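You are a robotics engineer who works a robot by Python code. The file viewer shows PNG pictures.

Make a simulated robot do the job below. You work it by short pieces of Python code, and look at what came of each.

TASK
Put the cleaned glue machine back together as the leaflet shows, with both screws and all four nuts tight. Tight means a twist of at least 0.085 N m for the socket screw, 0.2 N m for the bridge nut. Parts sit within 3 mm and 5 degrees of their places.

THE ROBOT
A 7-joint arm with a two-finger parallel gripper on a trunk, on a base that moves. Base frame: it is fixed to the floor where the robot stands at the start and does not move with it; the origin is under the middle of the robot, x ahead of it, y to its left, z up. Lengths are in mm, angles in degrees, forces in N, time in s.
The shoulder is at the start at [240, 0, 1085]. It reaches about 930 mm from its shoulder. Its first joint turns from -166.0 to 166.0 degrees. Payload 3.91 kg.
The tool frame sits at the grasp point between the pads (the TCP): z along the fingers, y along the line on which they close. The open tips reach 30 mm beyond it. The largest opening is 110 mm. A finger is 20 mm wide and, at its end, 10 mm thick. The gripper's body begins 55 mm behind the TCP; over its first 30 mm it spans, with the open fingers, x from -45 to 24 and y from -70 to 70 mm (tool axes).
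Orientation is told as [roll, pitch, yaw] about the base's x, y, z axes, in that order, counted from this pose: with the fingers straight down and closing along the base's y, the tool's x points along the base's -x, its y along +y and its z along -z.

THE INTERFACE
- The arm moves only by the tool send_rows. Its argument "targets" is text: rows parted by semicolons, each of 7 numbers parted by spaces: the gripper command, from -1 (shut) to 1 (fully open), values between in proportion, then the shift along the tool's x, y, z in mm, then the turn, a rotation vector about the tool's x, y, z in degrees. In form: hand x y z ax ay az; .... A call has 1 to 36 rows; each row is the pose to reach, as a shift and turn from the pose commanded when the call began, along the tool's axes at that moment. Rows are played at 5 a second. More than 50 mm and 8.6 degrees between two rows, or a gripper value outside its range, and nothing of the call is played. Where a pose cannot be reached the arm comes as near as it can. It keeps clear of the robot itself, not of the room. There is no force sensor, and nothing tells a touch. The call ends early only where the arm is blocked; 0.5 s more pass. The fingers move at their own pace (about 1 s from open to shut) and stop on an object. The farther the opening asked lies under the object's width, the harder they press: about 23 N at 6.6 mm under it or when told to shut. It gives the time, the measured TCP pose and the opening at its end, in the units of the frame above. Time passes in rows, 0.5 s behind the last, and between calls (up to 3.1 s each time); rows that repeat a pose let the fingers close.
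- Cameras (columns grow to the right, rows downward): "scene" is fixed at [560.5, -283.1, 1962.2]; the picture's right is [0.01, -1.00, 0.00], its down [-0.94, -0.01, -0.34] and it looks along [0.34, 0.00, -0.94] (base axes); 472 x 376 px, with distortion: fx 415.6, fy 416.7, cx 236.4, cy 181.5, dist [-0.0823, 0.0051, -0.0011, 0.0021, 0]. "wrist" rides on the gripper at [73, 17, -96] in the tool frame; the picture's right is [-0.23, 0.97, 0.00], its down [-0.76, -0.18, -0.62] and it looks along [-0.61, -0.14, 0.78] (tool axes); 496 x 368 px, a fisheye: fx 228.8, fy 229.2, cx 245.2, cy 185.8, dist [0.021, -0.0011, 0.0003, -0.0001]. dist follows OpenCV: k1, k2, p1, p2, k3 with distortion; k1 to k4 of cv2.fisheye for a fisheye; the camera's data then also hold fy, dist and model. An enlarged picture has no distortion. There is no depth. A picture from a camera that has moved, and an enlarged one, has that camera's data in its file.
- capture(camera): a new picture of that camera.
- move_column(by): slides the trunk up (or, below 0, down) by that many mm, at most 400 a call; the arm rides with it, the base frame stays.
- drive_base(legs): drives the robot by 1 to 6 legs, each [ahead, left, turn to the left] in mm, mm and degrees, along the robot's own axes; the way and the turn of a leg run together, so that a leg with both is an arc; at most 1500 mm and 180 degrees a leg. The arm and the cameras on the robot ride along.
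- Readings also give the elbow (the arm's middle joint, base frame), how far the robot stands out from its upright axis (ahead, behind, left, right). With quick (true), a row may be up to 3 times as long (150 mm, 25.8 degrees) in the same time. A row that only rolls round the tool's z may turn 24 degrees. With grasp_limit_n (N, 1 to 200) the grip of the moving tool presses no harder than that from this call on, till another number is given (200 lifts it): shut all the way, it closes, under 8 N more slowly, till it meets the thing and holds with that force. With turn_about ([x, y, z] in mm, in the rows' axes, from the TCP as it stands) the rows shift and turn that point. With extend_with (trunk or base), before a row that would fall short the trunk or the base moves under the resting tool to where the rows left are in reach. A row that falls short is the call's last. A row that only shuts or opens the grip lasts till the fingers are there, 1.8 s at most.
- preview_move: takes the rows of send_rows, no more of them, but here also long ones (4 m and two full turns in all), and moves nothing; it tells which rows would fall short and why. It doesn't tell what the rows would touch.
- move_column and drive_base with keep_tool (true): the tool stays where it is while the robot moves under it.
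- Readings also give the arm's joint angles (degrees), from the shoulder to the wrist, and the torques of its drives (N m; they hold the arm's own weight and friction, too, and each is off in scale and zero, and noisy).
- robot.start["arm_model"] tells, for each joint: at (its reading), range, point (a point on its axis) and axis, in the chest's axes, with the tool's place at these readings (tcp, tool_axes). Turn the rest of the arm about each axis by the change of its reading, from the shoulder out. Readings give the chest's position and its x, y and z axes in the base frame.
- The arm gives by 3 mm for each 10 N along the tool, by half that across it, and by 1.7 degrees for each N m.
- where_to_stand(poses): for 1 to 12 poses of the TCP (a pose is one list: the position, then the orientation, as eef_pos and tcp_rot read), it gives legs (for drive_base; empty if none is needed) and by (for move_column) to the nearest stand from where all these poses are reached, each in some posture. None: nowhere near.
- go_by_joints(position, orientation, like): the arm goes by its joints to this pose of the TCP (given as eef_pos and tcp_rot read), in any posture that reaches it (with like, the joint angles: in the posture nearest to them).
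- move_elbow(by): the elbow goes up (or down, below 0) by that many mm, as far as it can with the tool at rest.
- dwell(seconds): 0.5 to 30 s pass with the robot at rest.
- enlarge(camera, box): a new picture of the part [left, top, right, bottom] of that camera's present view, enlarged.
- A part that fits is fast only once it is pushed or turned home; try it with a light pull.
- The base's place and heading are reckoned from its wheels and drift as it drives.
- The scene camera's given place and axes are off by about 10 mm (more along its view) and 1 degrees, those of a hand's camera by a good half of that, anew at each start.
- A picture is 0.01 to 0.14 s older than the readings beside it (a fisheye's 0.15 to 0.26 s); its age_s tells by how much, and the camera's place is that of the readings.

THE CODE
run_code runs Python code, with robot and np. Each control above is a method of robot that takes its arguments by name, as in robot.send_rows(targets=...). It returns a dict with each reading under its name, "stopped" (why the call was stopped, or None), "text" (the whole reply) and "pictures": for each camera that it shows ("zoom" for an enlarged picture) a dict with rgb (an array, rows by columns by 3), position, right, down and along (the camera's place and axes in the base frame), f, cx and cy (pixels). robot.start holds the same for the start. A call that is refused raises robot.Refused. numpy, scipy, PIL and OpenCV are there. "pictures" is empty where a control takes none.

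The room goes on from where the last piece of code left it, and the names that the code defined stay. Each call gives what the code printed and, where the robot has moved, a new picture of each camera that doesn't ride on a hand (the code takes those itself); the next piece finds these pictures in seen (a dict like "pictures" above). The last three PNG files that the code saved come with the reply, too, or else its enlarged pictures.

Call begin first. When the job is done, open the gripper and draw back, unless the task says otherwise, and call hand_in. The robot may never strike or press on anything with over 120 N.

Request:
begin()

```text
The code runs in /workdir/runs/start0.
t: 0.0
eef_pos: [551.9, -64.2, 1207.4]
tcp_rot: [0.0, 0.0, 0.0]
opening: 110.0
joint angles: [-52.0, 111.6, 48.4, 112.9, 50.3, 115.2, 101.6]
joint torques: [-0.12, 17.55, -5.36, -2.9, -0.05, -0.03, 0.09]
elbow: [461.5, 242.0, 1238.2]
trunk travel left (down, up): [-600.0, 82.0]
robot x, y, heading: [0.7, 1.0, -0.1]
stands out: [597.0, 340.0, 340.0, 340.0]
chest position: [140.6, 0.7, 1084.8]
chest axes: [[1.0, 0.0, 0.0], [0.0, 1.0, 0.0], [0.0, 0.0, 1.0]]
at 0 s; pictures: scene
```

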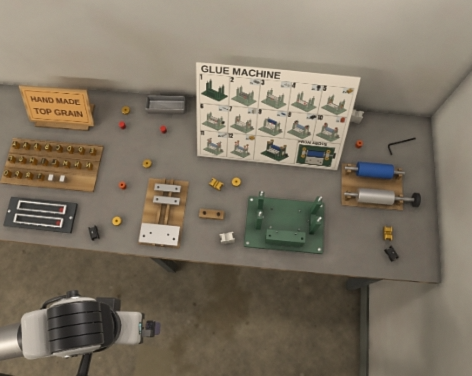

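```python
print(robot.start.keys())
print(robot.start['text'])
print(robot.start['arm_model'])
from PIL import Image
def sv(rgb,name,s=1):
    im=Image.fromarray(rgb)
    if s!=1: im=im.resize((int(im.width*s),int(im.height*s)),Image.LANCZOS)
    im.save(name)
r=robot.enlarge(camera='scene',box=[190,55,370,180])
print(r['text']); z=r['pictures']['zoom']; print({k:v for k,v in z.items() if k!='rgb'}, z['rgb'].shape)
sv(z['rgb'],'a.png',2)
```

```text
dict_keys(['stopped', 'text', 't', 'eef_pos', 'tcp_rot', 'opening', 'joint angles', 'joint torques', 'elbow', 'trunk travel left (down, up)', 'robot x, y, heading', 'stands out', 'chest position', 'chest axes', 'pictures', 'arm_model'])
t: 0.0
eef_pos: [551.9, -64.2, 1207.4]
tcp_rot: [0.0, 0.0, 0.0]
opening: 110.0
joint angles: [-52.0, 111.6, 48.4, 112.9, 50.3, 115.2, 101.6]
joint torques: [-0.12, 17.55, -5.36, -2.9, -0.05, -0.03, 0.09]
elbow: [461.5, 242.0, 1238.2]
trunk travel left (down, up): [-600.0, 82.0]
robot x, y, heading: [0.7, 1.0, -0.1]
stands out: [597.0, 340.0, 340.0, 340.0]
chest position: [140.6, 0.7, 1084.8]
chest axes: [[1.0, 0.0, 0.0], [0.0, 1.0, 0.0], [0.0, 0.0, 1.0]]
{'at': [-52.03, 111.56, 48.42, 112.9, 50.26, 115.16, 101.64], 'range': [[-164.0, 164.0], [-66.0, 124.0], [-147.0, 147.0], [2.0, 147.0], [-164.0, 164.0], [-115.0, 115.0], [-172.0, 172.0]], 'point': [[100.0, 0.0, 100.0], [100.0, 0.0, 0.0], [161.8, 79.2, 39.7], [321.5, 240.9, 154.1], [367.1, 153.7, 223.5], [411.8, -63.3, 327.7], [411.8, -63.3, 257.7]], 'axis': [[0.0, 0.0, -1.0], [0.7883, -0.6152, 0.0], [0.5722, 0.7332, 0.3675], [0.6923, -0.1916, -0.6957], [0.1823, -0.8864, 0.4256], [0.9795, 0.2016, 0.0002], [0.0003, -0.0004, -1.0]], 'slides': [False, False, False, False, False, False, False], 'tcp': [411.8, -63.4, 122.7], 'tool_axes': [[-1.0, 0.0002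, -0.0003], [0.0002, 1.0, -0.0004], [0.0003, -0.0004, -1.0]]}
2.59 times; it has an f, cx and cy of its own
{'position': array([ 560.5, -283.1, 1962.2]), 'right': array([ 0.0077, -1.    ,  0.    ]), 'down': array([-0.9394, -0.0072, -0.3426]), 'along': array([ 0.3426,  0.0026, -0.9395]), 'f': 1076.3, 'cx': 121.3, 'cy': 355.7, 'age_s': 0.05} (376, 472, 3)
at 0 s; pictures: a.png
```

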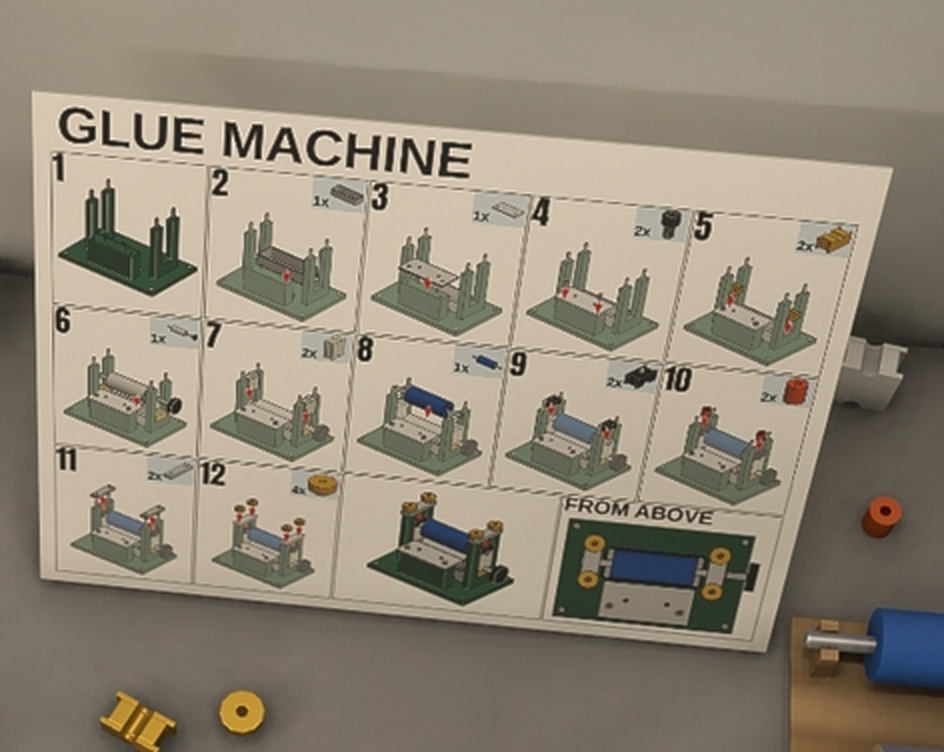

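```python
def zoom(box,name,s=2,cam='scene'):
    r=robot.enlarge(camera=cam,box=box); z=r['pictures']['zoom']; sv(z['rgb'],name,s); return z
zoom([196,70,266,126],'a.png',2.5)
zoom([255,76,325,132],'b.png',2.5)
zoom([295,82,365,138],'c.png',2.5)
```

```text
at 0 s; pictures: a.png, b.png, c.png
```

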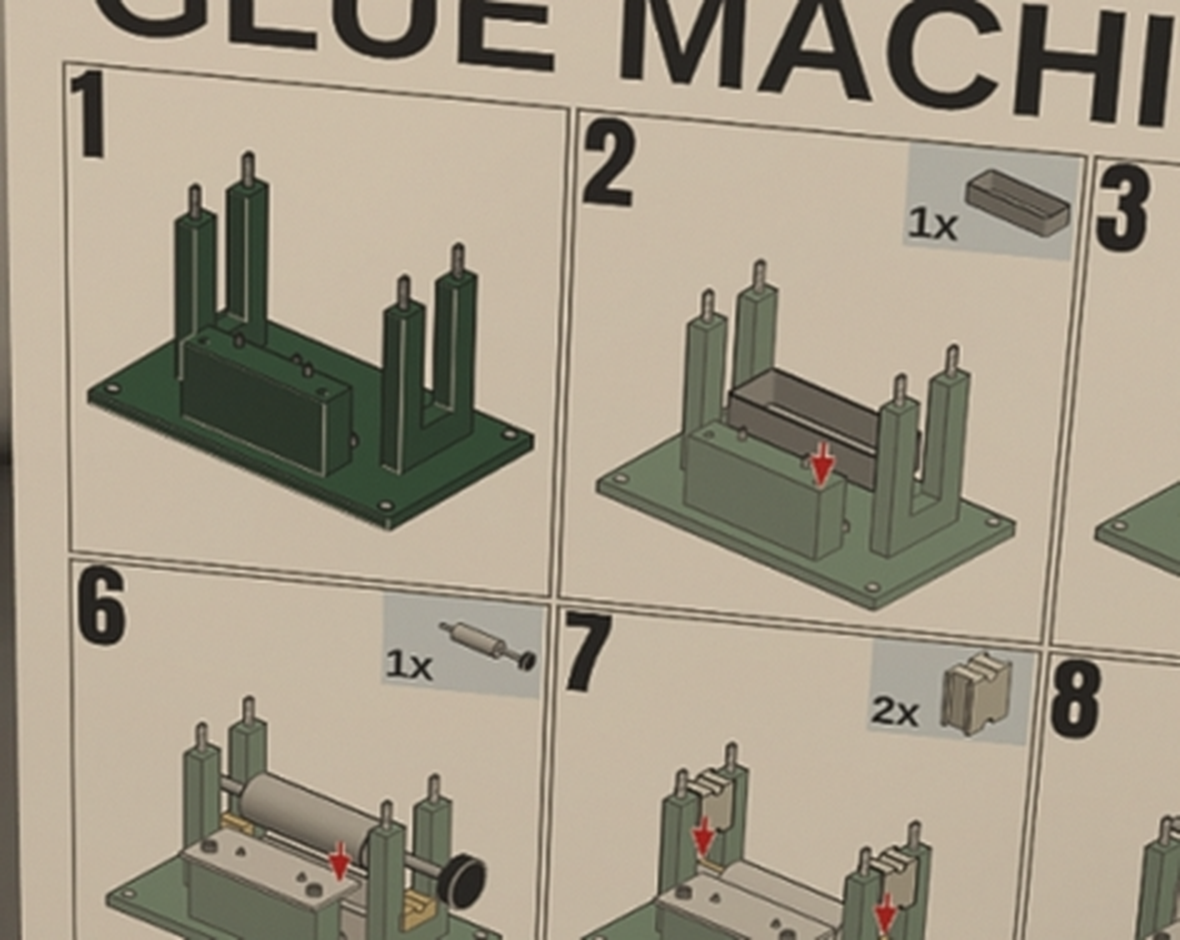

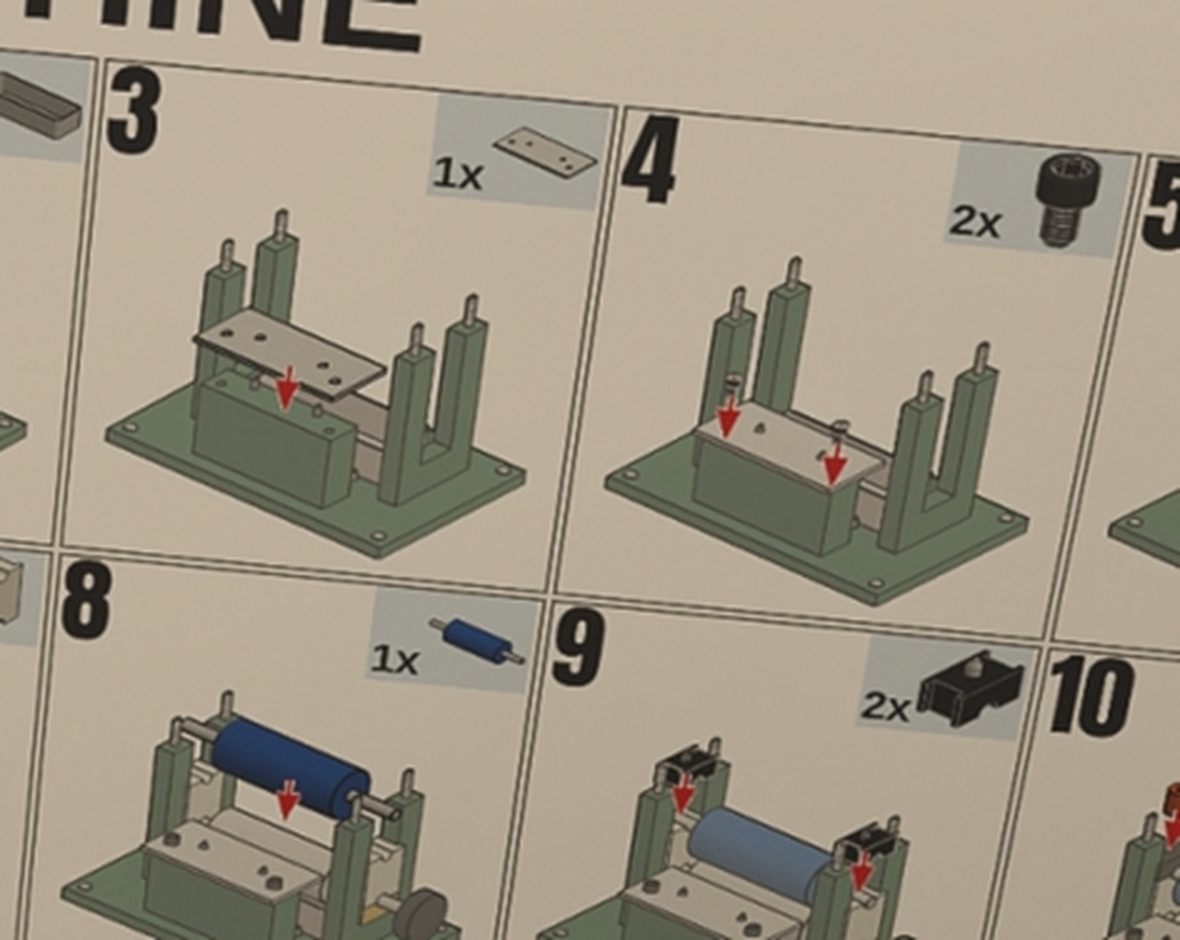

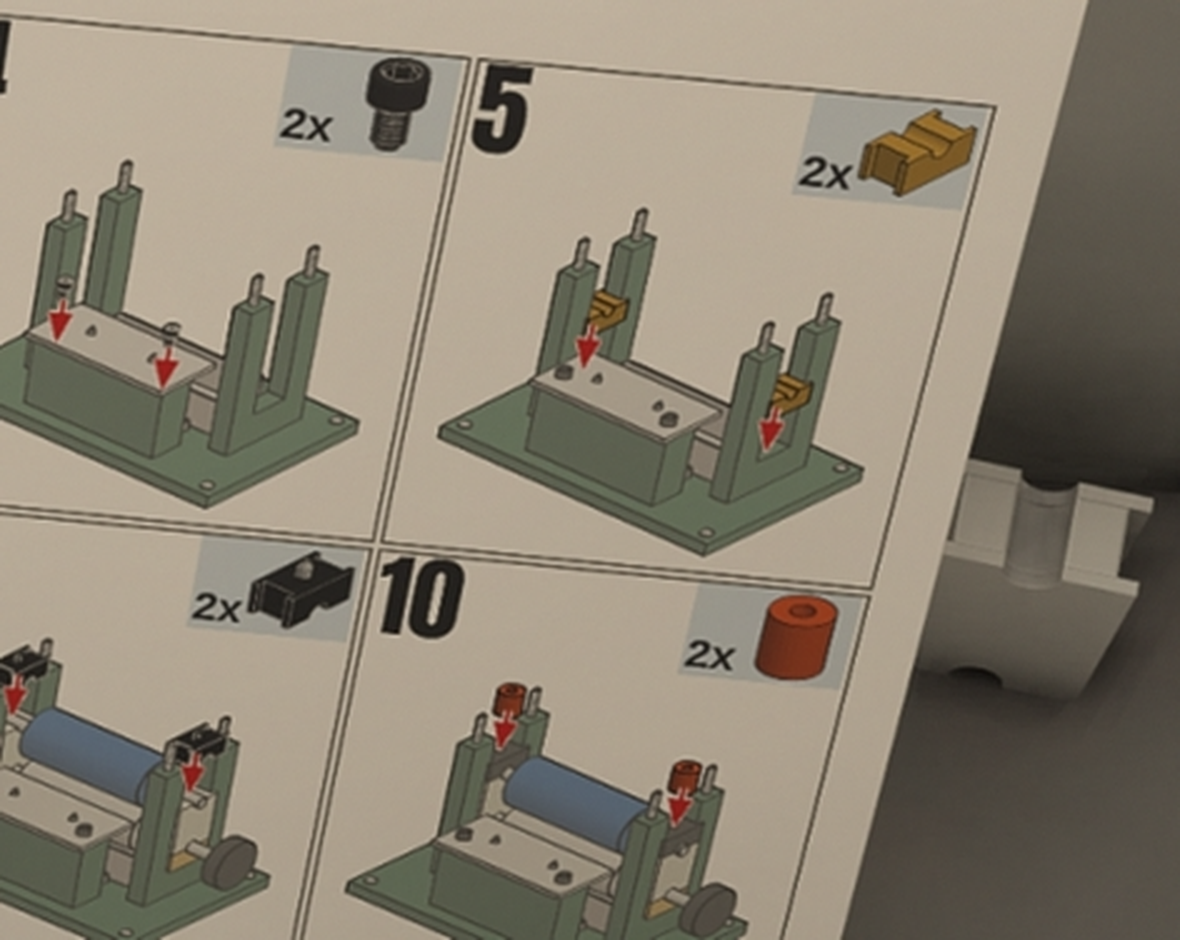

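```python
zoom([194,103,264,159],'a.png',2.5)
zoom([245,108,315,164],'b.png',2.5)
zoom([280,116,350,172],'c.png',2.5)
```

```text
at 0 s; pictures: a.png, b.png, c.png
```

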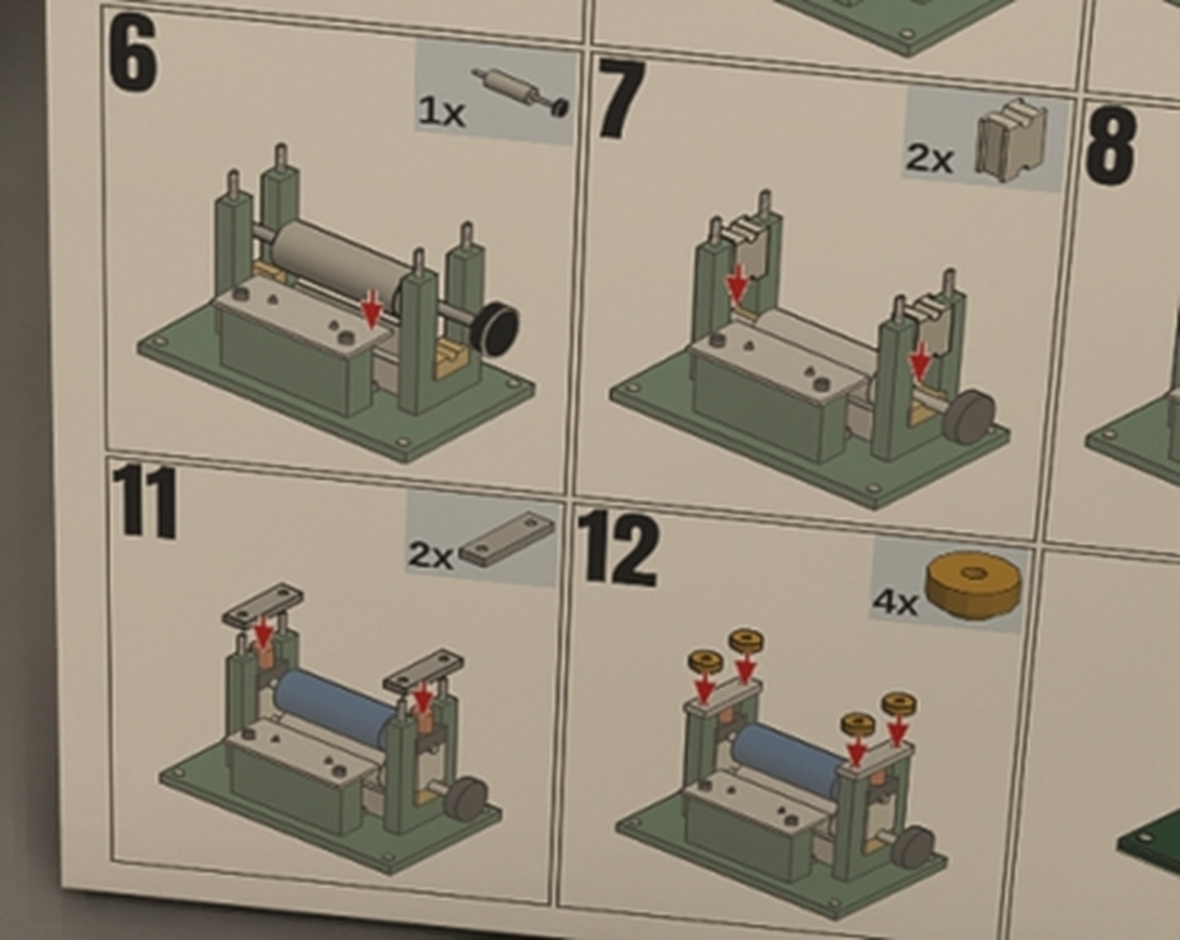

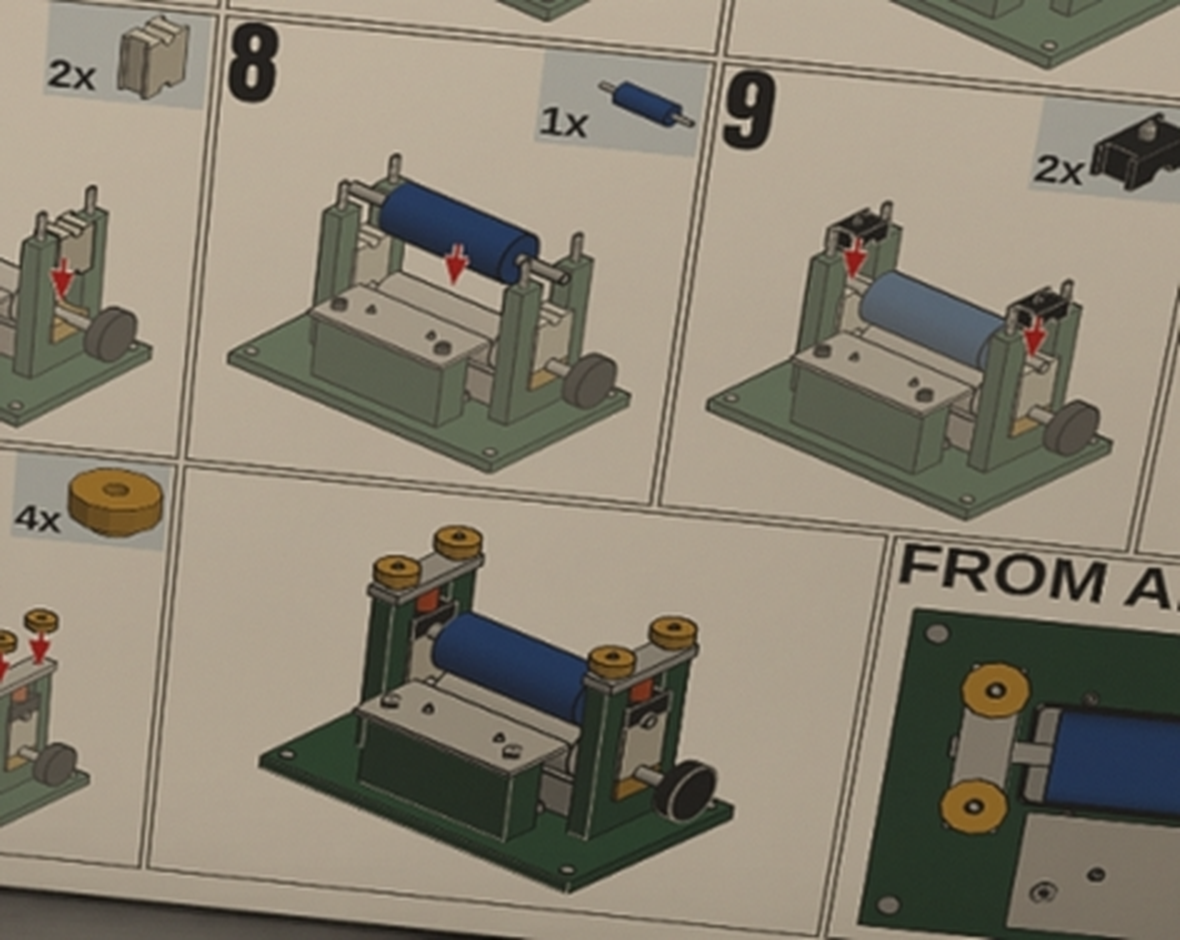

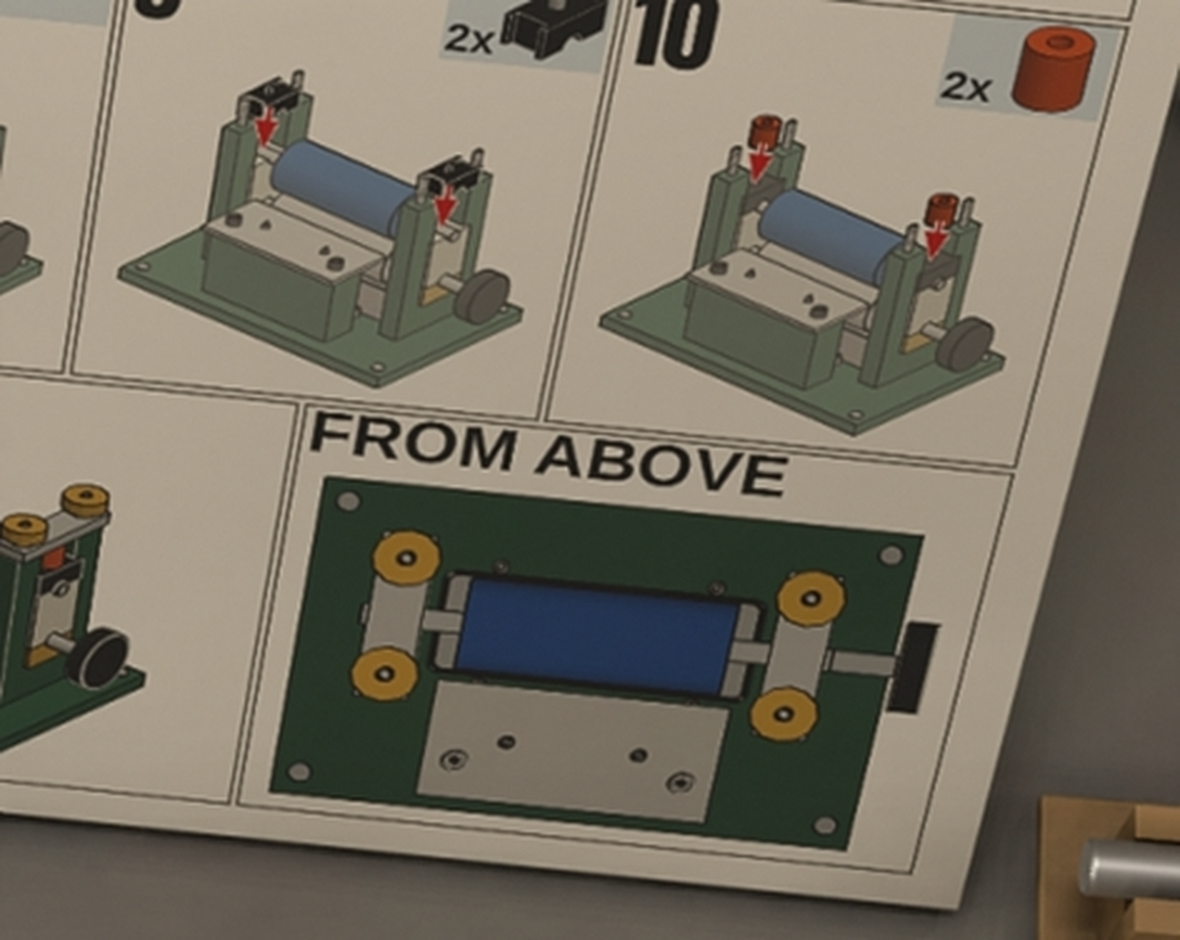

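```python
zoom([0,80,200,250],'a.png',2.5)
zoom([130,150,340,270],'b.png',2.5)
zoom([300,100,460,280],'c.png',2.5)
```

```text
at 0 s; pictures: a.png, b.png, c.png
```

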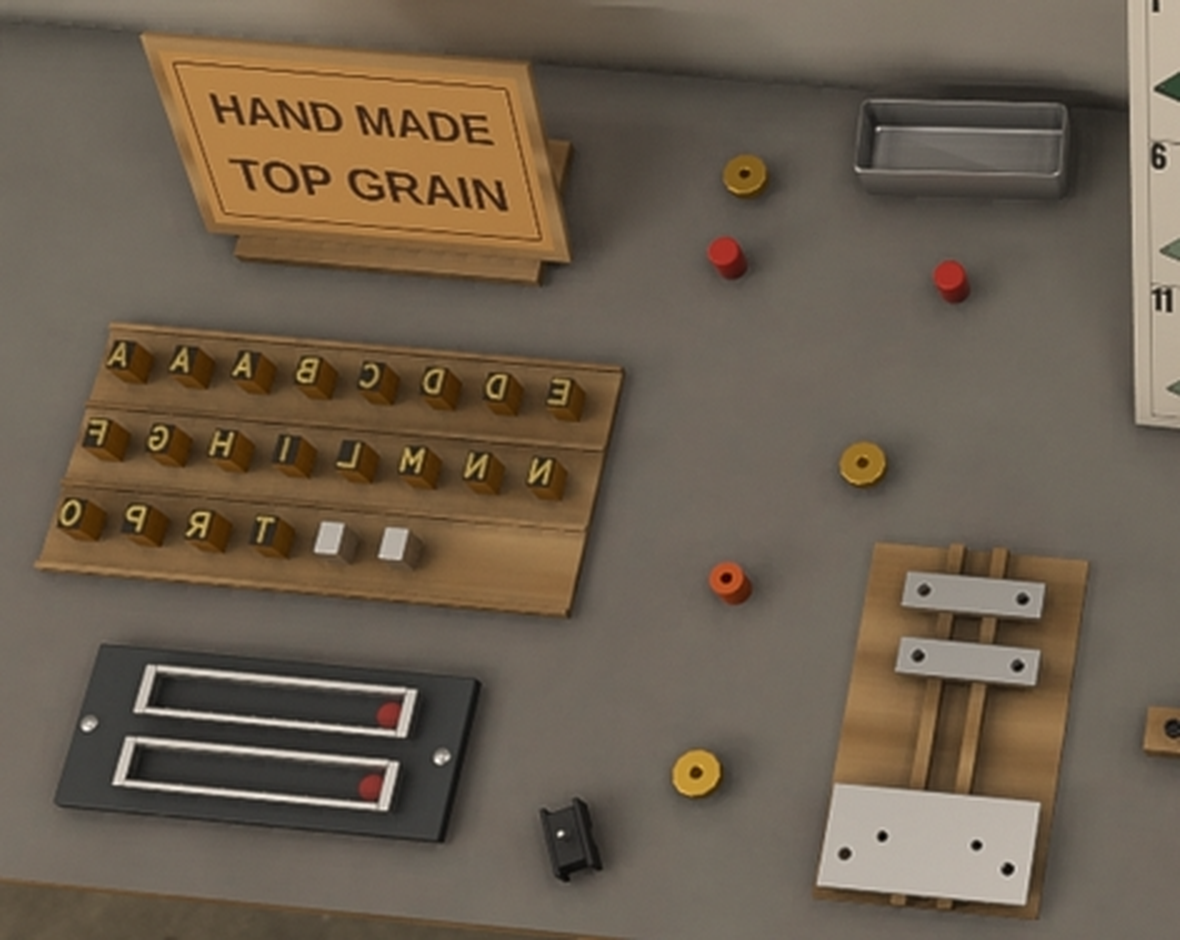

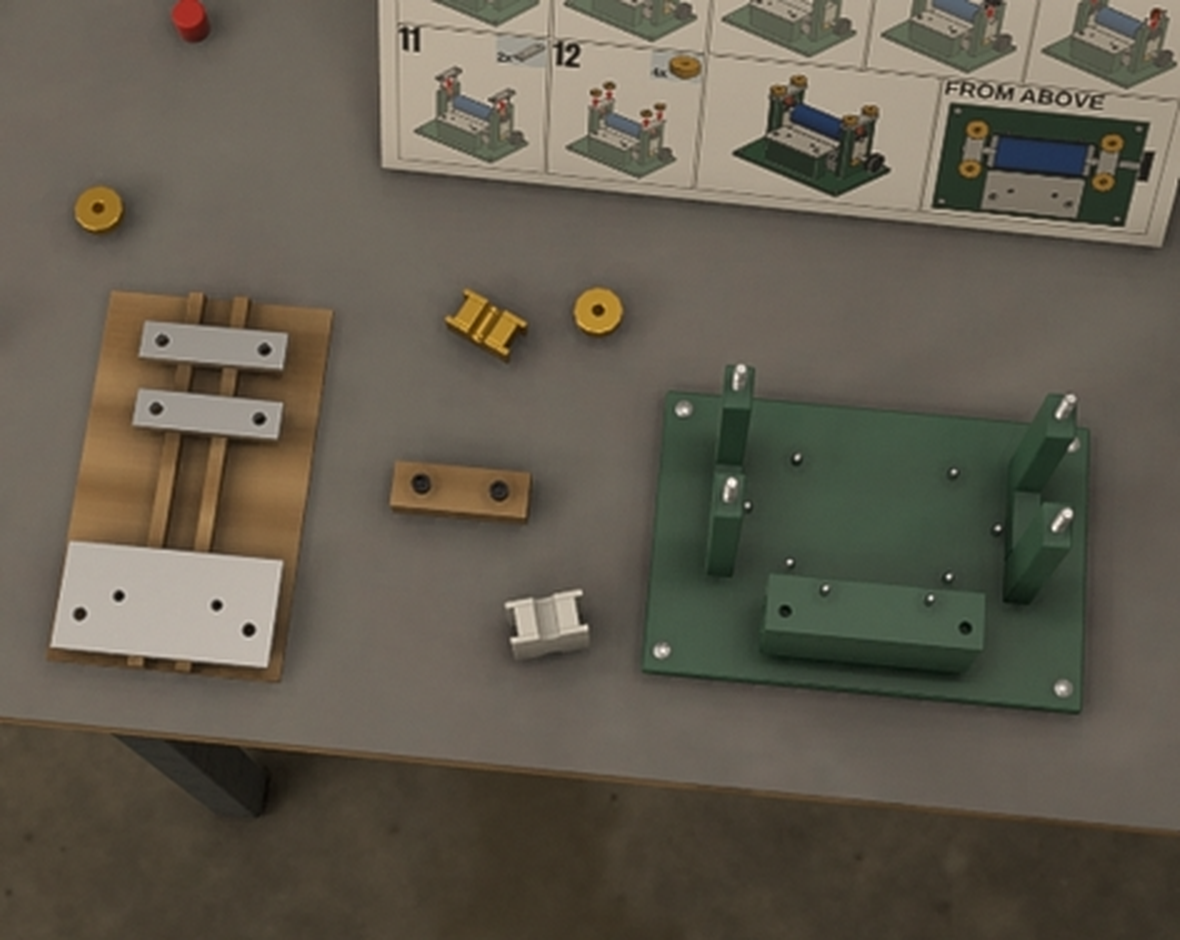

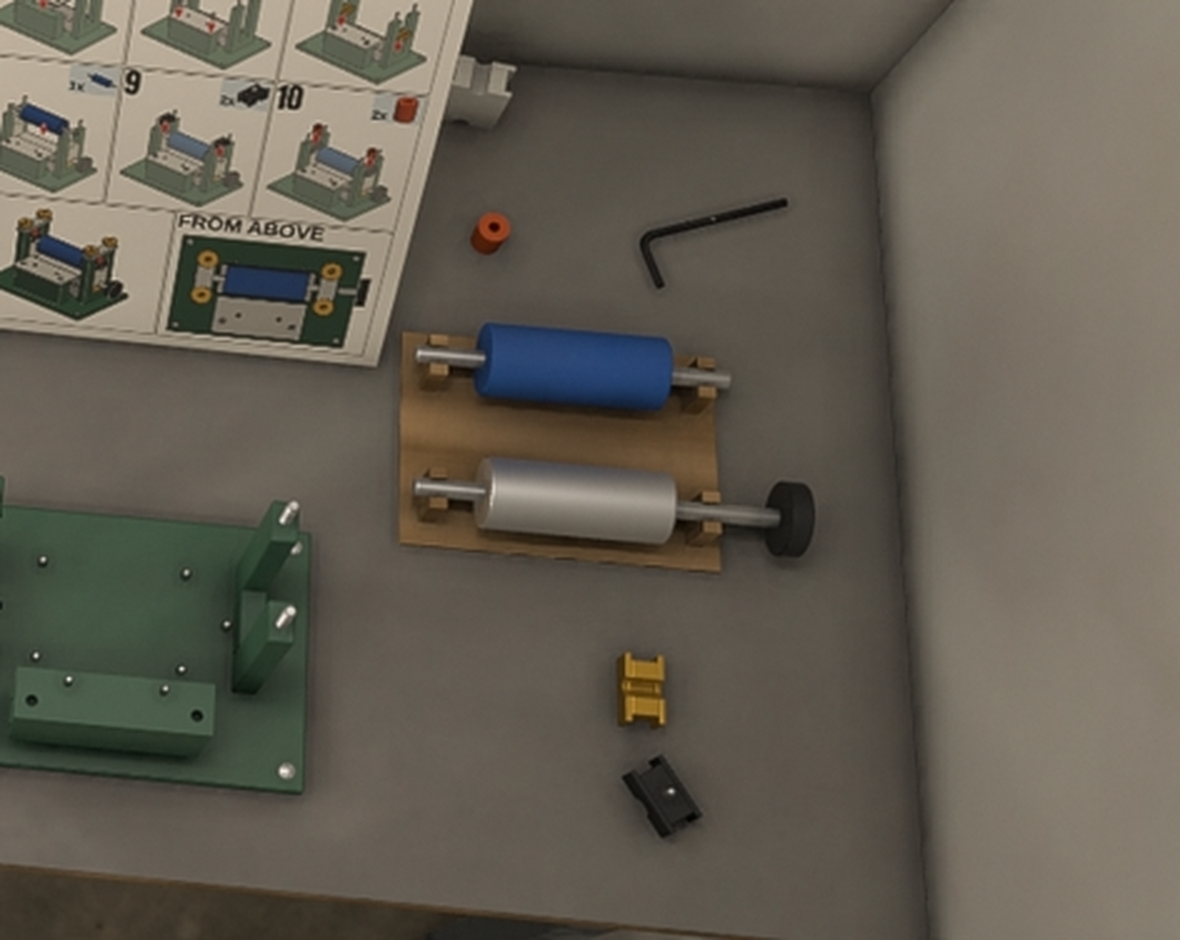

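```python
import time, os
print(os.cpu_count())
r=robot.capture(camera='wrist'); print(r['text']); w=r['pictures']['wrist']; print({k:v for k,v in w.items() if k!='rgb'})
sv(w['rgb'],'a.png',2)
print({k:v for k,v in robot.start['pictures']['scene'].items() if k!='rgb'})
print([m for m in dir(robot) if not m.startswith('_')])
```

```text
2
taken
{'position': array([ 479.9,  -46. , 1304.2]), 'right': array([2.276e-01, 9.737e-01, 4.000e-04]), 'down': array([ 0.7611, -0.1782,  0.6237]), 'along': array([ 0.6073, -0.1417, -0.7817]), 'f': 228.8, 'cx': 245.2, 'cy': 185.8, 'fy': 229.2, 'dist': array([ 0.021 , -0.0011,  0.0003, -0.0001]), 'model': 'fisheye', 'age_s': 0.206}
{'position': array([ 560.5, -283.1, 1962.2]), 'right': array([ 0.0077, -1.    ,  0.    ]), 'down': array([-0.9394, -0.0072, -0.3426]), 'along': array([ 0.3426,  0.0026, -0.9395]), 'f': 415.6, 'cx': 236.4, 'cy': 181.5, 'fy': 416.7, 'dist': array([-0.0823,  0.0051, -0.0011,  0.0021,  0.    ]), 'model': 'radial', 'age_s': 0.05}
['Refused', 'start']
at 0 s; pictures: a.png
```

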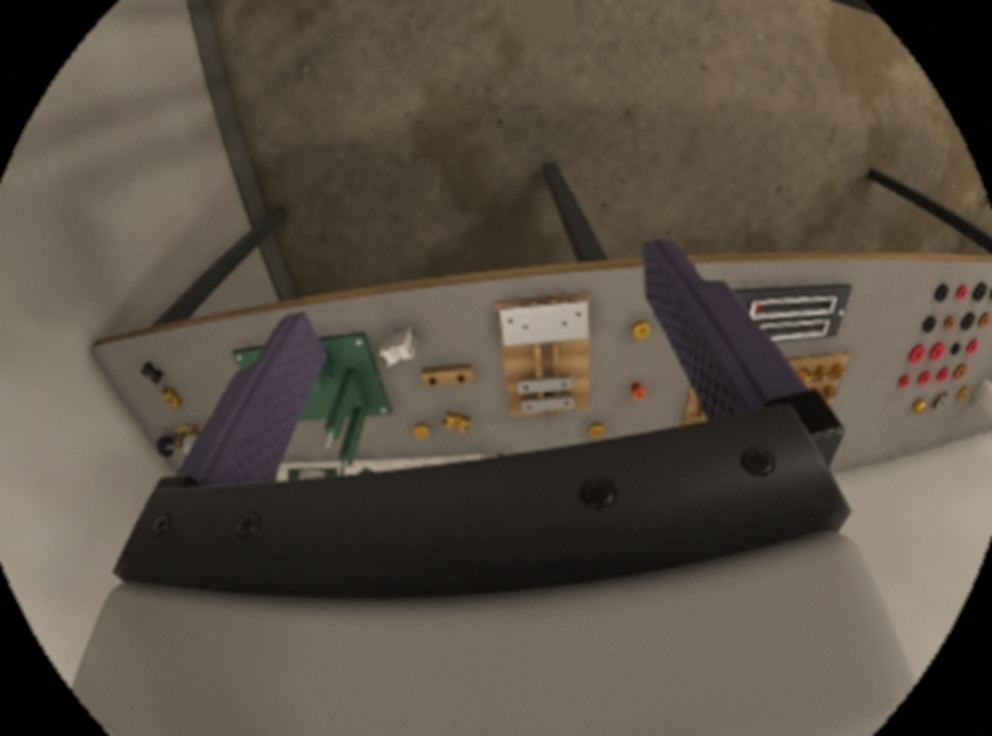

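```python
lib = r'''
import numpy as np, cv2, time
from PIL import Image, ImageDraw
from scipy.spatial.transform import Rotation as Rot
from scipy.optimize import least_squares
np.set_printoptions(precision=2,suppress=True,linewidth=160)
R0=np.diag([-1.,1,-1])
def A(*a): return np.array(a,float)
def rpy2R(rpy): return Rot.from_euler('xyz',rpy,degrees=True).as_matrix()@R0
def R2rpy(R): return Rot.from_matrix(R@R0).as_euler('xyz',degrees=True)
def rv(v): return Rot.from_rotvec(np.radians(np.array(v,float))).as_matrix()
def camR(p):
    M=np.array([p['right'],p['down'],p['along']],float).T
    U,S,Vt=np.linalg.svd(M); return U@Vt
def Kmat(p): return np.array([[p['f'],0,p['cx']],[0,p.get('fy',p['f']),p['cy']],[0,0,1.]])
def undist(p,uv):
    uv=np.array(uv,float).reshape(-1,1,2)
    m=p.get('model')
    if m=='fisheye':
        x=(uv[:,0,0]-p['cx'])/p['f']; y=(uv[:,0,1]-p['cy'])/p['fy']; rd=np.hypot(x,y); th=rd.copy(); k=p['dist']
        for i in range(10):
            th=rd/(1+k[0]*th**2+k[1]*th**4+k[2]*th**6+k[3]*th**8)
        s=np.sin(th)/np.maximum(rd,1e-9)
        d=np.stack([x*s,y*s,np.cos(th)],1); return d
    if m=='radial': n=cv2.undistortPoints(uv,Kmat(p),np.array(p['dist'],float))[:,0]
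    else: n=np.stack([(uv[:,0,0]-p['cx'])/p['f'],(uv[:,0,1]-p['cy'])/p['f']],1)
    d=np.c_[n,np.ones(len(n))]; return d/np.linalg.norm(d,axis=1,keepdims=True)
def projc(p,c):
    c=np.array(c,float).reshape(-1,3); m=p.get('model')
    if m=='fisheye':
        r=np.hypot(c[:,0],c[:,1]); th=np.arctan2(r,c[:,2]); k=p['dist']
        rd=th*(1+k[0]*th**2+k[1]*th**4+k[2]*th**6+k[3]*th**8); s=rd/np.maximum(r,1e-9)
        return np.stack([p['cx']+p['f']*c[:,0]*s,p['cy']+p['fy']*c[:,1]*s],1)
    if m=='radial':
        return cv2.projectPoints(c,np.zeros(3),np.zeros(3),Kmat(p),np.array(p['dist'],float))[0][:,0]
    return np.stack([p['cx']+p['f']*c[:,0]/c[:,2],p['cy']+p['f']*c[:,1]/c[:,2]],1)
def ray(p,uv):
    return undist(p,uv)@camR(p).T
def proj(p,P):
    P=np.array(P,float).reshape(-1,3); return projc(p,(P-p['position'])@camR(p))
def onz(p,uv,z):
    d=ray(p,uv); t=(z-p['position'][2])/d[:,2]; return np.squeeze(p['position']+d*t[:,None])
def tri(obs):
    M=np.zeros((3,3)); b=np.zeros(3)
    for p,uv in obs:
        d=ray(p,uv)[0]; Q=np.eye(3)-np.outer(d,d); M+=Q; b+=Q@p['position']
    X=np.linalg.solve(M,b)
    e=[np.linalg.norm(np.cross(X-p['position'],ray(p,uv)[0])) for p,uv in obs]
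    return X,np.array(e)
'''
open('lib1.py','w').write(lib); exec(lib)
S0=robot.start['pictures']['scene']
for a,b in [((236,181),(421,430)),((147,163),(596,429)),((117,221),(641,330)),((122.5,186),(638,390)),((389,233),(171,397))]:
    print(tri([(S0,a),(w,np.array(b)/2)]))
```

```text
(array([ 993.63, -282.  ,  770.67]), array([4.46, 4.46]))
(array([1054.32,    1.41,  771.65]), array([2.15, 2.15]))
(array([868.79,  80.85, 769.02]), array([5.36, 5.36]))
(array([976.06,  71.77, 777.82]), array([4.6, 4.6]))
(array([ 827.69, -735.16,  769.77]), array([10.12, 10.12]))
at 0 s; pictures: none, as the robot has not moved
```

```python
items={'tray':((165,102),785),'nutA':((125,110),770),'nutB':((147,163),770),'nutC':((117,221),770),'nutD':((236,181),770),
'sprL':((122,185),780),'sprR':((359,144),780),'blkL':((95,232),775),'blkR':((392,254),775),'brsL':((216,184),775),'brsR':((389,233),775),
'whtL':((226,238),800),'whtR':((357,115),800),'plate':((159,234),780),'bar1':((168,188),780),'bar2':((166,200),780),'screws':((211,213),785),
'blue':((375,170),800),'steel':((376,197),800),'key':((400,141),765),'mFL':((244,247),768),'mFR':((324,254),768),'mBL':((249,195),768),'mBR':((325,202),768),
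'edgeL':((0,240),760),'edgeR':((441,282),760),'corner':((431,117),760),'backL':((0,83),760),'leafL':((197,156),760),'leafR':((335,174),760)}
pos={}
for k,(uv,z) in items.items():
    pos[k]=onz(S0,uv,z); print(k,pos[k])
P=[list(pos[k])+[0,0,0] for k in ['tray','nutA','blkL','blkR','whtR','mFL','mFR','steel']]
print(robot.where_to_stand(poses=P)['text'])
```

```text
tray [1263.07  -44.72  785.  ]
nutA [1241.95   88.86  770.  ]
nutB [1054.3    -0.36  770.  ]
nutC [867.54  74.99 770.  ]
nutD [ 996.87 -278.54  770.  ]
sprL [977.53  68.22 780.  ]
sprR [1119.89 -664.93  780.  ]
blkL [832.03 136.1  775.  ]
blkR [ 773.88 -731.43  775.  ]
brsL [ 984.9  -217.93  775.  ]
brsR [ 835.88 -729.4   775.  ]
whtL [ 813.63 -251.57  800.  ]
whtR [1212.   -662.02  800.  ]
plate [827.66 -55.74 780.  ]
bar1 [969.15 -73.36 780.  ]
bar2 [931.24 -69.73 780.  ]
screws [ 890.97 -205.94  785.  ]
blue [1024.38 -699.31  800.  ]
steel [ 938.61 -693.19  800.  ]
key [1139.22 -804.69  765.  ]
mFL [ 794.54 -303.29  768.  ]
mFR [ 775.29 -534.57  768.  ]
mBL [ 952.95 -318.19  768.  ]
mBR [ 932.38 -547.18  768.  ]
edgeL [805.22 434.07 760.  ]
edgeR [ 694.33 -873.26  760.  ]
corner [1231.24 -924.59  760.  ]
backL [1358.    552.08  760.  ]
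leafL [1083.3  -154.81  760.  ]
leafR [1025.94 -586.11  760.  ]
legs: None
by: None
at 0 s; pictures: scene
```

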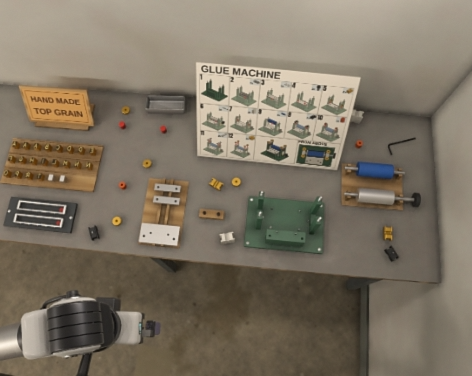

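```python
for uv in [(549,165),(283,212),(873,173),(190,0),(270,295)]:
    print(onz(w,np.array(uv)/2,0))
for uv in [(178,270),(348,290),(361,370)]: print(onz(S0,uv,0))
lib2=r'''
AM=robot.start['arm_model']
Q0=np.array(AM['at']); QR=np.array(AM['range']); JP=np.array(AM['point']); JA=np.array(AM['axis']); JA/=np.linalg.norm(JA,axis=1,keepdims=True)
def fk(q,allp=False):
    R=np.eye(3); t=np.zeros(3); pts=[]
    for i in range(7):
        pts.append(R@JP[i]+t)
        Ri=rv(JA[i]*(q[i]-Q0[i])); ti=JP[i]-Ri@JP[i]
        t=R@ti+t; R=R@Ri
    p=R@np.array(AM['tcp'])+t; Rt=R@np.array(AM['tool_axes']).T
    return (p,Rt,np.array(pts)) if allp else (p,Rt)
'''
exec(lib2); open('lib2.py','w').write(lib2)
print(fk(np.zeros(7),True)); print(fk([0,90,0,0,0,0,0],True)); print(fk([0,90,0,45,0,45,0],True))
for names in [['tray','mFL','mFR','mBL','mBR'],['nutA','mFL','mFR','blkL'],['whtR','mFL','mFR','blkR','steel'],['mFL','mFR','mBL','mBR']]:
    P=[list(pos[k])+[0,0,0] for k in names]
    print(names,robot.where_to_stand(poses=P)['text'])
```

```text
[804.91  48.61   0.  ]
[ 730.11 -765.4     0.  ]
[ 940.58 1206.1     0.  ]
[ -11.83 -805.65    0.  ]
[ 988.59 -949.46    0.  ]
[832.96  -6.73   0.  ]
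[ 745.67 -798.57    0.  ]
[ 397.74 -832.3     0.  ]
(array([ 100.11,   -0.08, -924.97]), array([[-1., -0.,  0.],
       [-0.,  1., -0.],
       [-0., -0., -1.]]), array([[ 100.  ,    0.  ,  100.  ],
       [ 100.  ,    0.  ,    0.  ],
       [ 100.01,    0.01, -108.02],
       [ 135.33,    0.01, -359.99],
       [ 100.09,    0.02, -475.13],
       [ 100.1 ,   -0.05, -719.97],
       [ 100.14,   -0.03, -789.97]]))
(array([1024.97,   -0.07,    0.11]), array([[ 0.,  0.,  1.],
       [ 0.,  1., -0.],
       [-1.,  0.,  0.]]), array([[100.  ,   0.  , 100.  ],
       [100.  ,   0.  ,   0.  ],
       [208.02,   0.01,   0.01],
       [459.99,   0.02,  35.33],
       [575.13,   0.02,   0.09],
       [819.97,  -0.03,   0.1 ],
       [889.97,  -0.02,   0.14]]))
(array([739.44,  -0.07, 469.96]), array([[ 1., -0., -0.],
       [ 0.,  1., -0.],
       [ 0.,  0.,  1.]]), array([[100.  ,   0.  , 100.  ],
       [100.  ,   0.  ,   0.  ],
       [208.02,   0.01,   0.01],
       [459.99,   0.02,  35.33],
       [566.33,   0.02,  91.82],
       [739.45,  -0.04, 264.96],
       [739.41,  -0.02, 334.96]]))
['tray', 'mFL', 'mFR', 'mBL', 'mBR'] legs: [[450.0, -75.0, 0.0]]
by: 0.0
['nutA', 'mFL', 'mFR', 'blkL'] legs: [[450.0, -75.0, 0.0]]
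by: 0.0
['whtR', 'mFL', 'mFR', 'blkR', 'steel'] legs: [[450.0, -375.0, 0.0], [0.0, 0.0, -60.0]]
by: -300.0
['mFL', 'mFR', 'mBL', 'mBR'] legs: [[225.0, -225.0, 0.0]]
by: 0.0
at 0 s; pictures: scene
```

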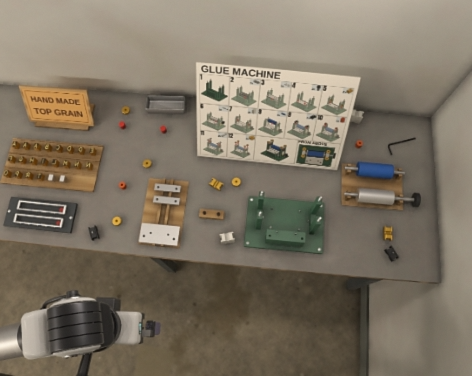

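```python
r=robot.drive_base(legs=[[0,-320,0],[260,0,0]]); print(r['text'])
r=robot.capture(camera='wrist'); w=r['pictures']['wrist']; sv(w['rgb'],'a.png',2)
```

```text
t: 4.8
eef_pos: [802.2, -384.1, 1207.7]
tcp_rot: [0.0, 0.0, -0.1]
opening: 110.0
joint angles: [-52.0, 111.6, 48.4, 112.9, 50.3, 115.2, 101.6]
joint torques: [0.02, 17.1, -5.38, -2.86, -0.04, 0.03, 0.03]
elbow: [710.3, -80.3, 1239.5]
trunk travel left (down, up): [-600.0, 82.0]
robot x, y, heading: [252.4, -319.2, -0.2]
stands out: [597.0, 340.0, 340.0, 340.0]
chest position: [389.9, -320.0, 1085.0]
chest axes: [[1.0, -0.0015, -0.0004], [0.0015, 1.0, 0.0], [0.0004, 0.0, 1.0]]
at 5 s; pictures: scene, a.png
```

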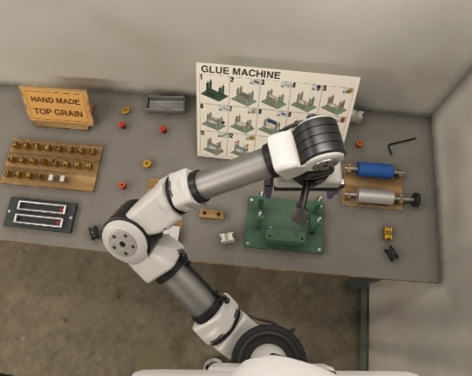

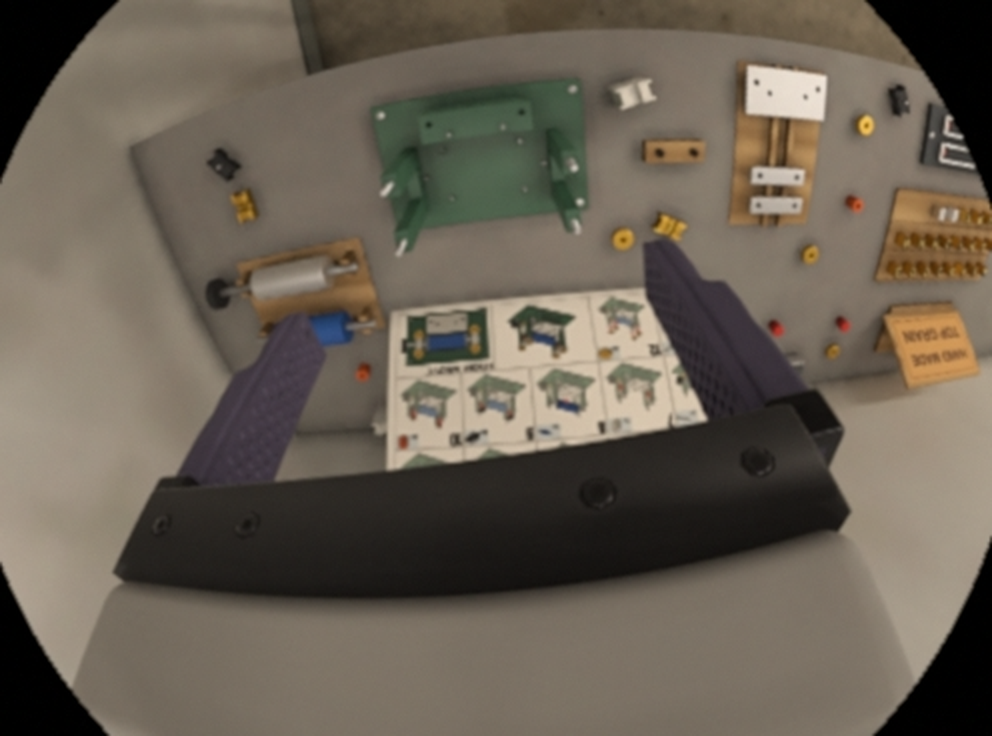

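```python
lib3=r'''
class St: pass
if 'G' not in globals():
    G=St(); G.p=None; G.R=None; G.g=1.0; G.r=None; G.log=[]
def meas(r=None):
    r=r or G.r; return np.array(r['eef_pos'],float), rpy2R(r['tcp_rot'])
def sync(r=None):
    if r is not None: G.r=r
    G.p,G.R=meas()
def gv(mm): return float(np.clip(mm/55.-1,-1,1))
def angle(Ra,Rb): return np.degrees(np.linalg.norm(Rot.from_matrix(Ra.T@Rb).as_rotvec()))
def interp(p0,Ra,p1,Rb,step,astep):
    w=Rot.from_matrix(Ra.T@Rb).as_rotvec(); a=np.degrees(np.linalg.norm(w))
    n=max(1,int(np.ceil(max(np.linalg.norm(p1-p0)/step,a/astep)-1e-6)))
    return [(p0+(p1-p0)*i/n, Ra@Rot.from_rotvec(w*i/n).as_matrix()) for i in range(1,n+1)]
def rowtxt(poses,gs):
    out=[]
    for (p,R),g in zip(poses,gs):
        d=G.R.T@(p-G.p); w=np.degrees(Rot.from_matrix(G.R.T@R).as_rotvec())
        out.append('%.4f %.3f %.3f %.3f %.3f %.3f %.3f'%(g,*d,*w))
    return '; '.join(out)
def status(r=None):
    r=r or G.r; p,R=meas(r)
    return 't=%.0f p=%s rpy=%s dev=%s/%.2f open=%.1f q=%s tq=%s %s'%(r['t'],p,np.array(r['tcp_rot']),p-G.p,angle(R,G.R),r['opening'],np.round(r['joint angles']).astype(int),np.array(r['joint torques']),r['stopped'] or '')
class Stop(Exception): pass
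def play(poses,gs=None,soft=False,**kw):
    if gs is None: gs=[G.g]*len(poses)
    i=0
    while i<len(poses):
        j=i+1
        while j<len(poses) and j-i<36 and angle(G.R,poses[j][1])<170 and not (j>i+1 and angle(G.R,poses[j-1][1])>150): j+=1
        r=robot.send_rows(targets=rowtxt(poses[i:j],gs[i:j]),**kw); G.r=r
        G.p,G.R=poses[j-1][0].copy(),poses[j-1][1].copy(); G.g=gs[j-1]
        G.log.append((G.p.copy(),G.R.copy(),{k:v for k,v in r.items() if k!='pictures'}))
        if r['stopped']:
            print('STOPPED',r['text']); sync()
            if soft: return r
            raise Stop(r['stopped'])
        i=j
    return r
def goto(p=None,R=None,step=40,astep=8,g=None,hold=0,**kw):
    p=G.p if p is None else np.array(p,float)
    if R is None: R=G.R
    elif np.ndim(R)==0: R=rpy2R([0,0,R])
    elif np.ndim(R)==1: R=rpy2R(R)
    ps=interp(G.p,G.R,p,R,step,astep); ps+= [ps[-1]]*hold
    return play(ps,[G.g if g is None else g]*len(ps),**kw)
def path(wps,step=40,astep=8,g=None,**kw):
    ps=[]; p0,Ra=G.p,G.R
    for p,R in wps:
        if R is None: R=Ra
        elif np.ndim(R)==0: R=rpy2R([0,0,R])
        elif np.ndim(R)==1: R=rpy2R(R)
        p=np.array(p,float); ps+=interp(p0,Ra,p,R,step,astep); p0,Ra=p,R
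    return play(ps,[G.g if g is None else g]*len(ps),**kw)
def rel(dx=0,dy=0,dz=0,**kw): return goto(G.p+A(dx,dy,dz),**kw)
def grip(mm,n=2,**kw):
    return play([(G.p,G.R)]*n,[gv(mm)]*n,**kw)
def prev(p,R):
    if np.ndim(R)==0: R=rpy2R([0,0,R])
    elif np.ndim(R)==1: R=rpy2R(R)
    return robot.preview_move(targets=rowtxt([(np.array(p,float),R)],[G.g]))['text']
'''
exec(lib3); open('lib3.py','w').write(lib3)
r=robot.dwell(seconds=0.5); sync(r); print(status())
print(prev([860,-420,1020],-5))
r=goto([860,-420,1020],-5); print(r['text']); print(status()); print(r['pictures'].keys())
r=robot.capture(camera='wrist'); w=r['pictures']['wrist']; sv(w['rgb'],'a.png',2); print(r['text'])
```

```text
t=5 p=[ 802.3 -384.1 1208. ] rpy=[ 0.   0.  -0.1] dev=[0. 0. 0.]/0.00 open=110.0 q=[-52 112  48 113  50 115 102] tq=[ 0.3  17.59 -5.44 -2.81 -0.03  0.02  0.06] 
every row is in reach
t: 6.9
eef_pos: [860.6, -421.2, 1018.5]
tcp_rot: [-0.1, 0.1, -5.1]
opening: 110.0
joint angles: [-48.1, 101.2, 73.2, 122.4, 71.3, 97.7, 107.8]
joint torques: [-0.59, 19.9, -7.24, -1.02, -0.07, -0.01, 0.0]
elbow: [747.6, -82.7, 1166.0]
joints allow a turn about the tool's z of: [70.0, -290.0]
trunk travel left (down, up): [-600.0, 82.0]
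robot x, y, heading: [252.9, -319.2, -0.2]
stands out: [657.0, 340.0, 340.0, 340.0]
chest position: [390.5, -319.9, 1083.9]
chest axes: [[1.0, -0.0014, 0.0001], [0.0014, 1.0, 0.0], [-0.0001, 0.0, 1.0]]
t=7 p=[ 860.6 -421.2 1018.5] rpy=[-0.1  0.1 -5.1] dev=[ 0.6 -1.2 -1.5]/0.17 open=110.0 q=[-48 101  73 122  71  98 108] tq=[-0.59 19.9  -7.24 -1.02 -0.07 -0.01  0.  ] 
dict_keys([])
taken
at 7 s; pictures: scene, a.png
```

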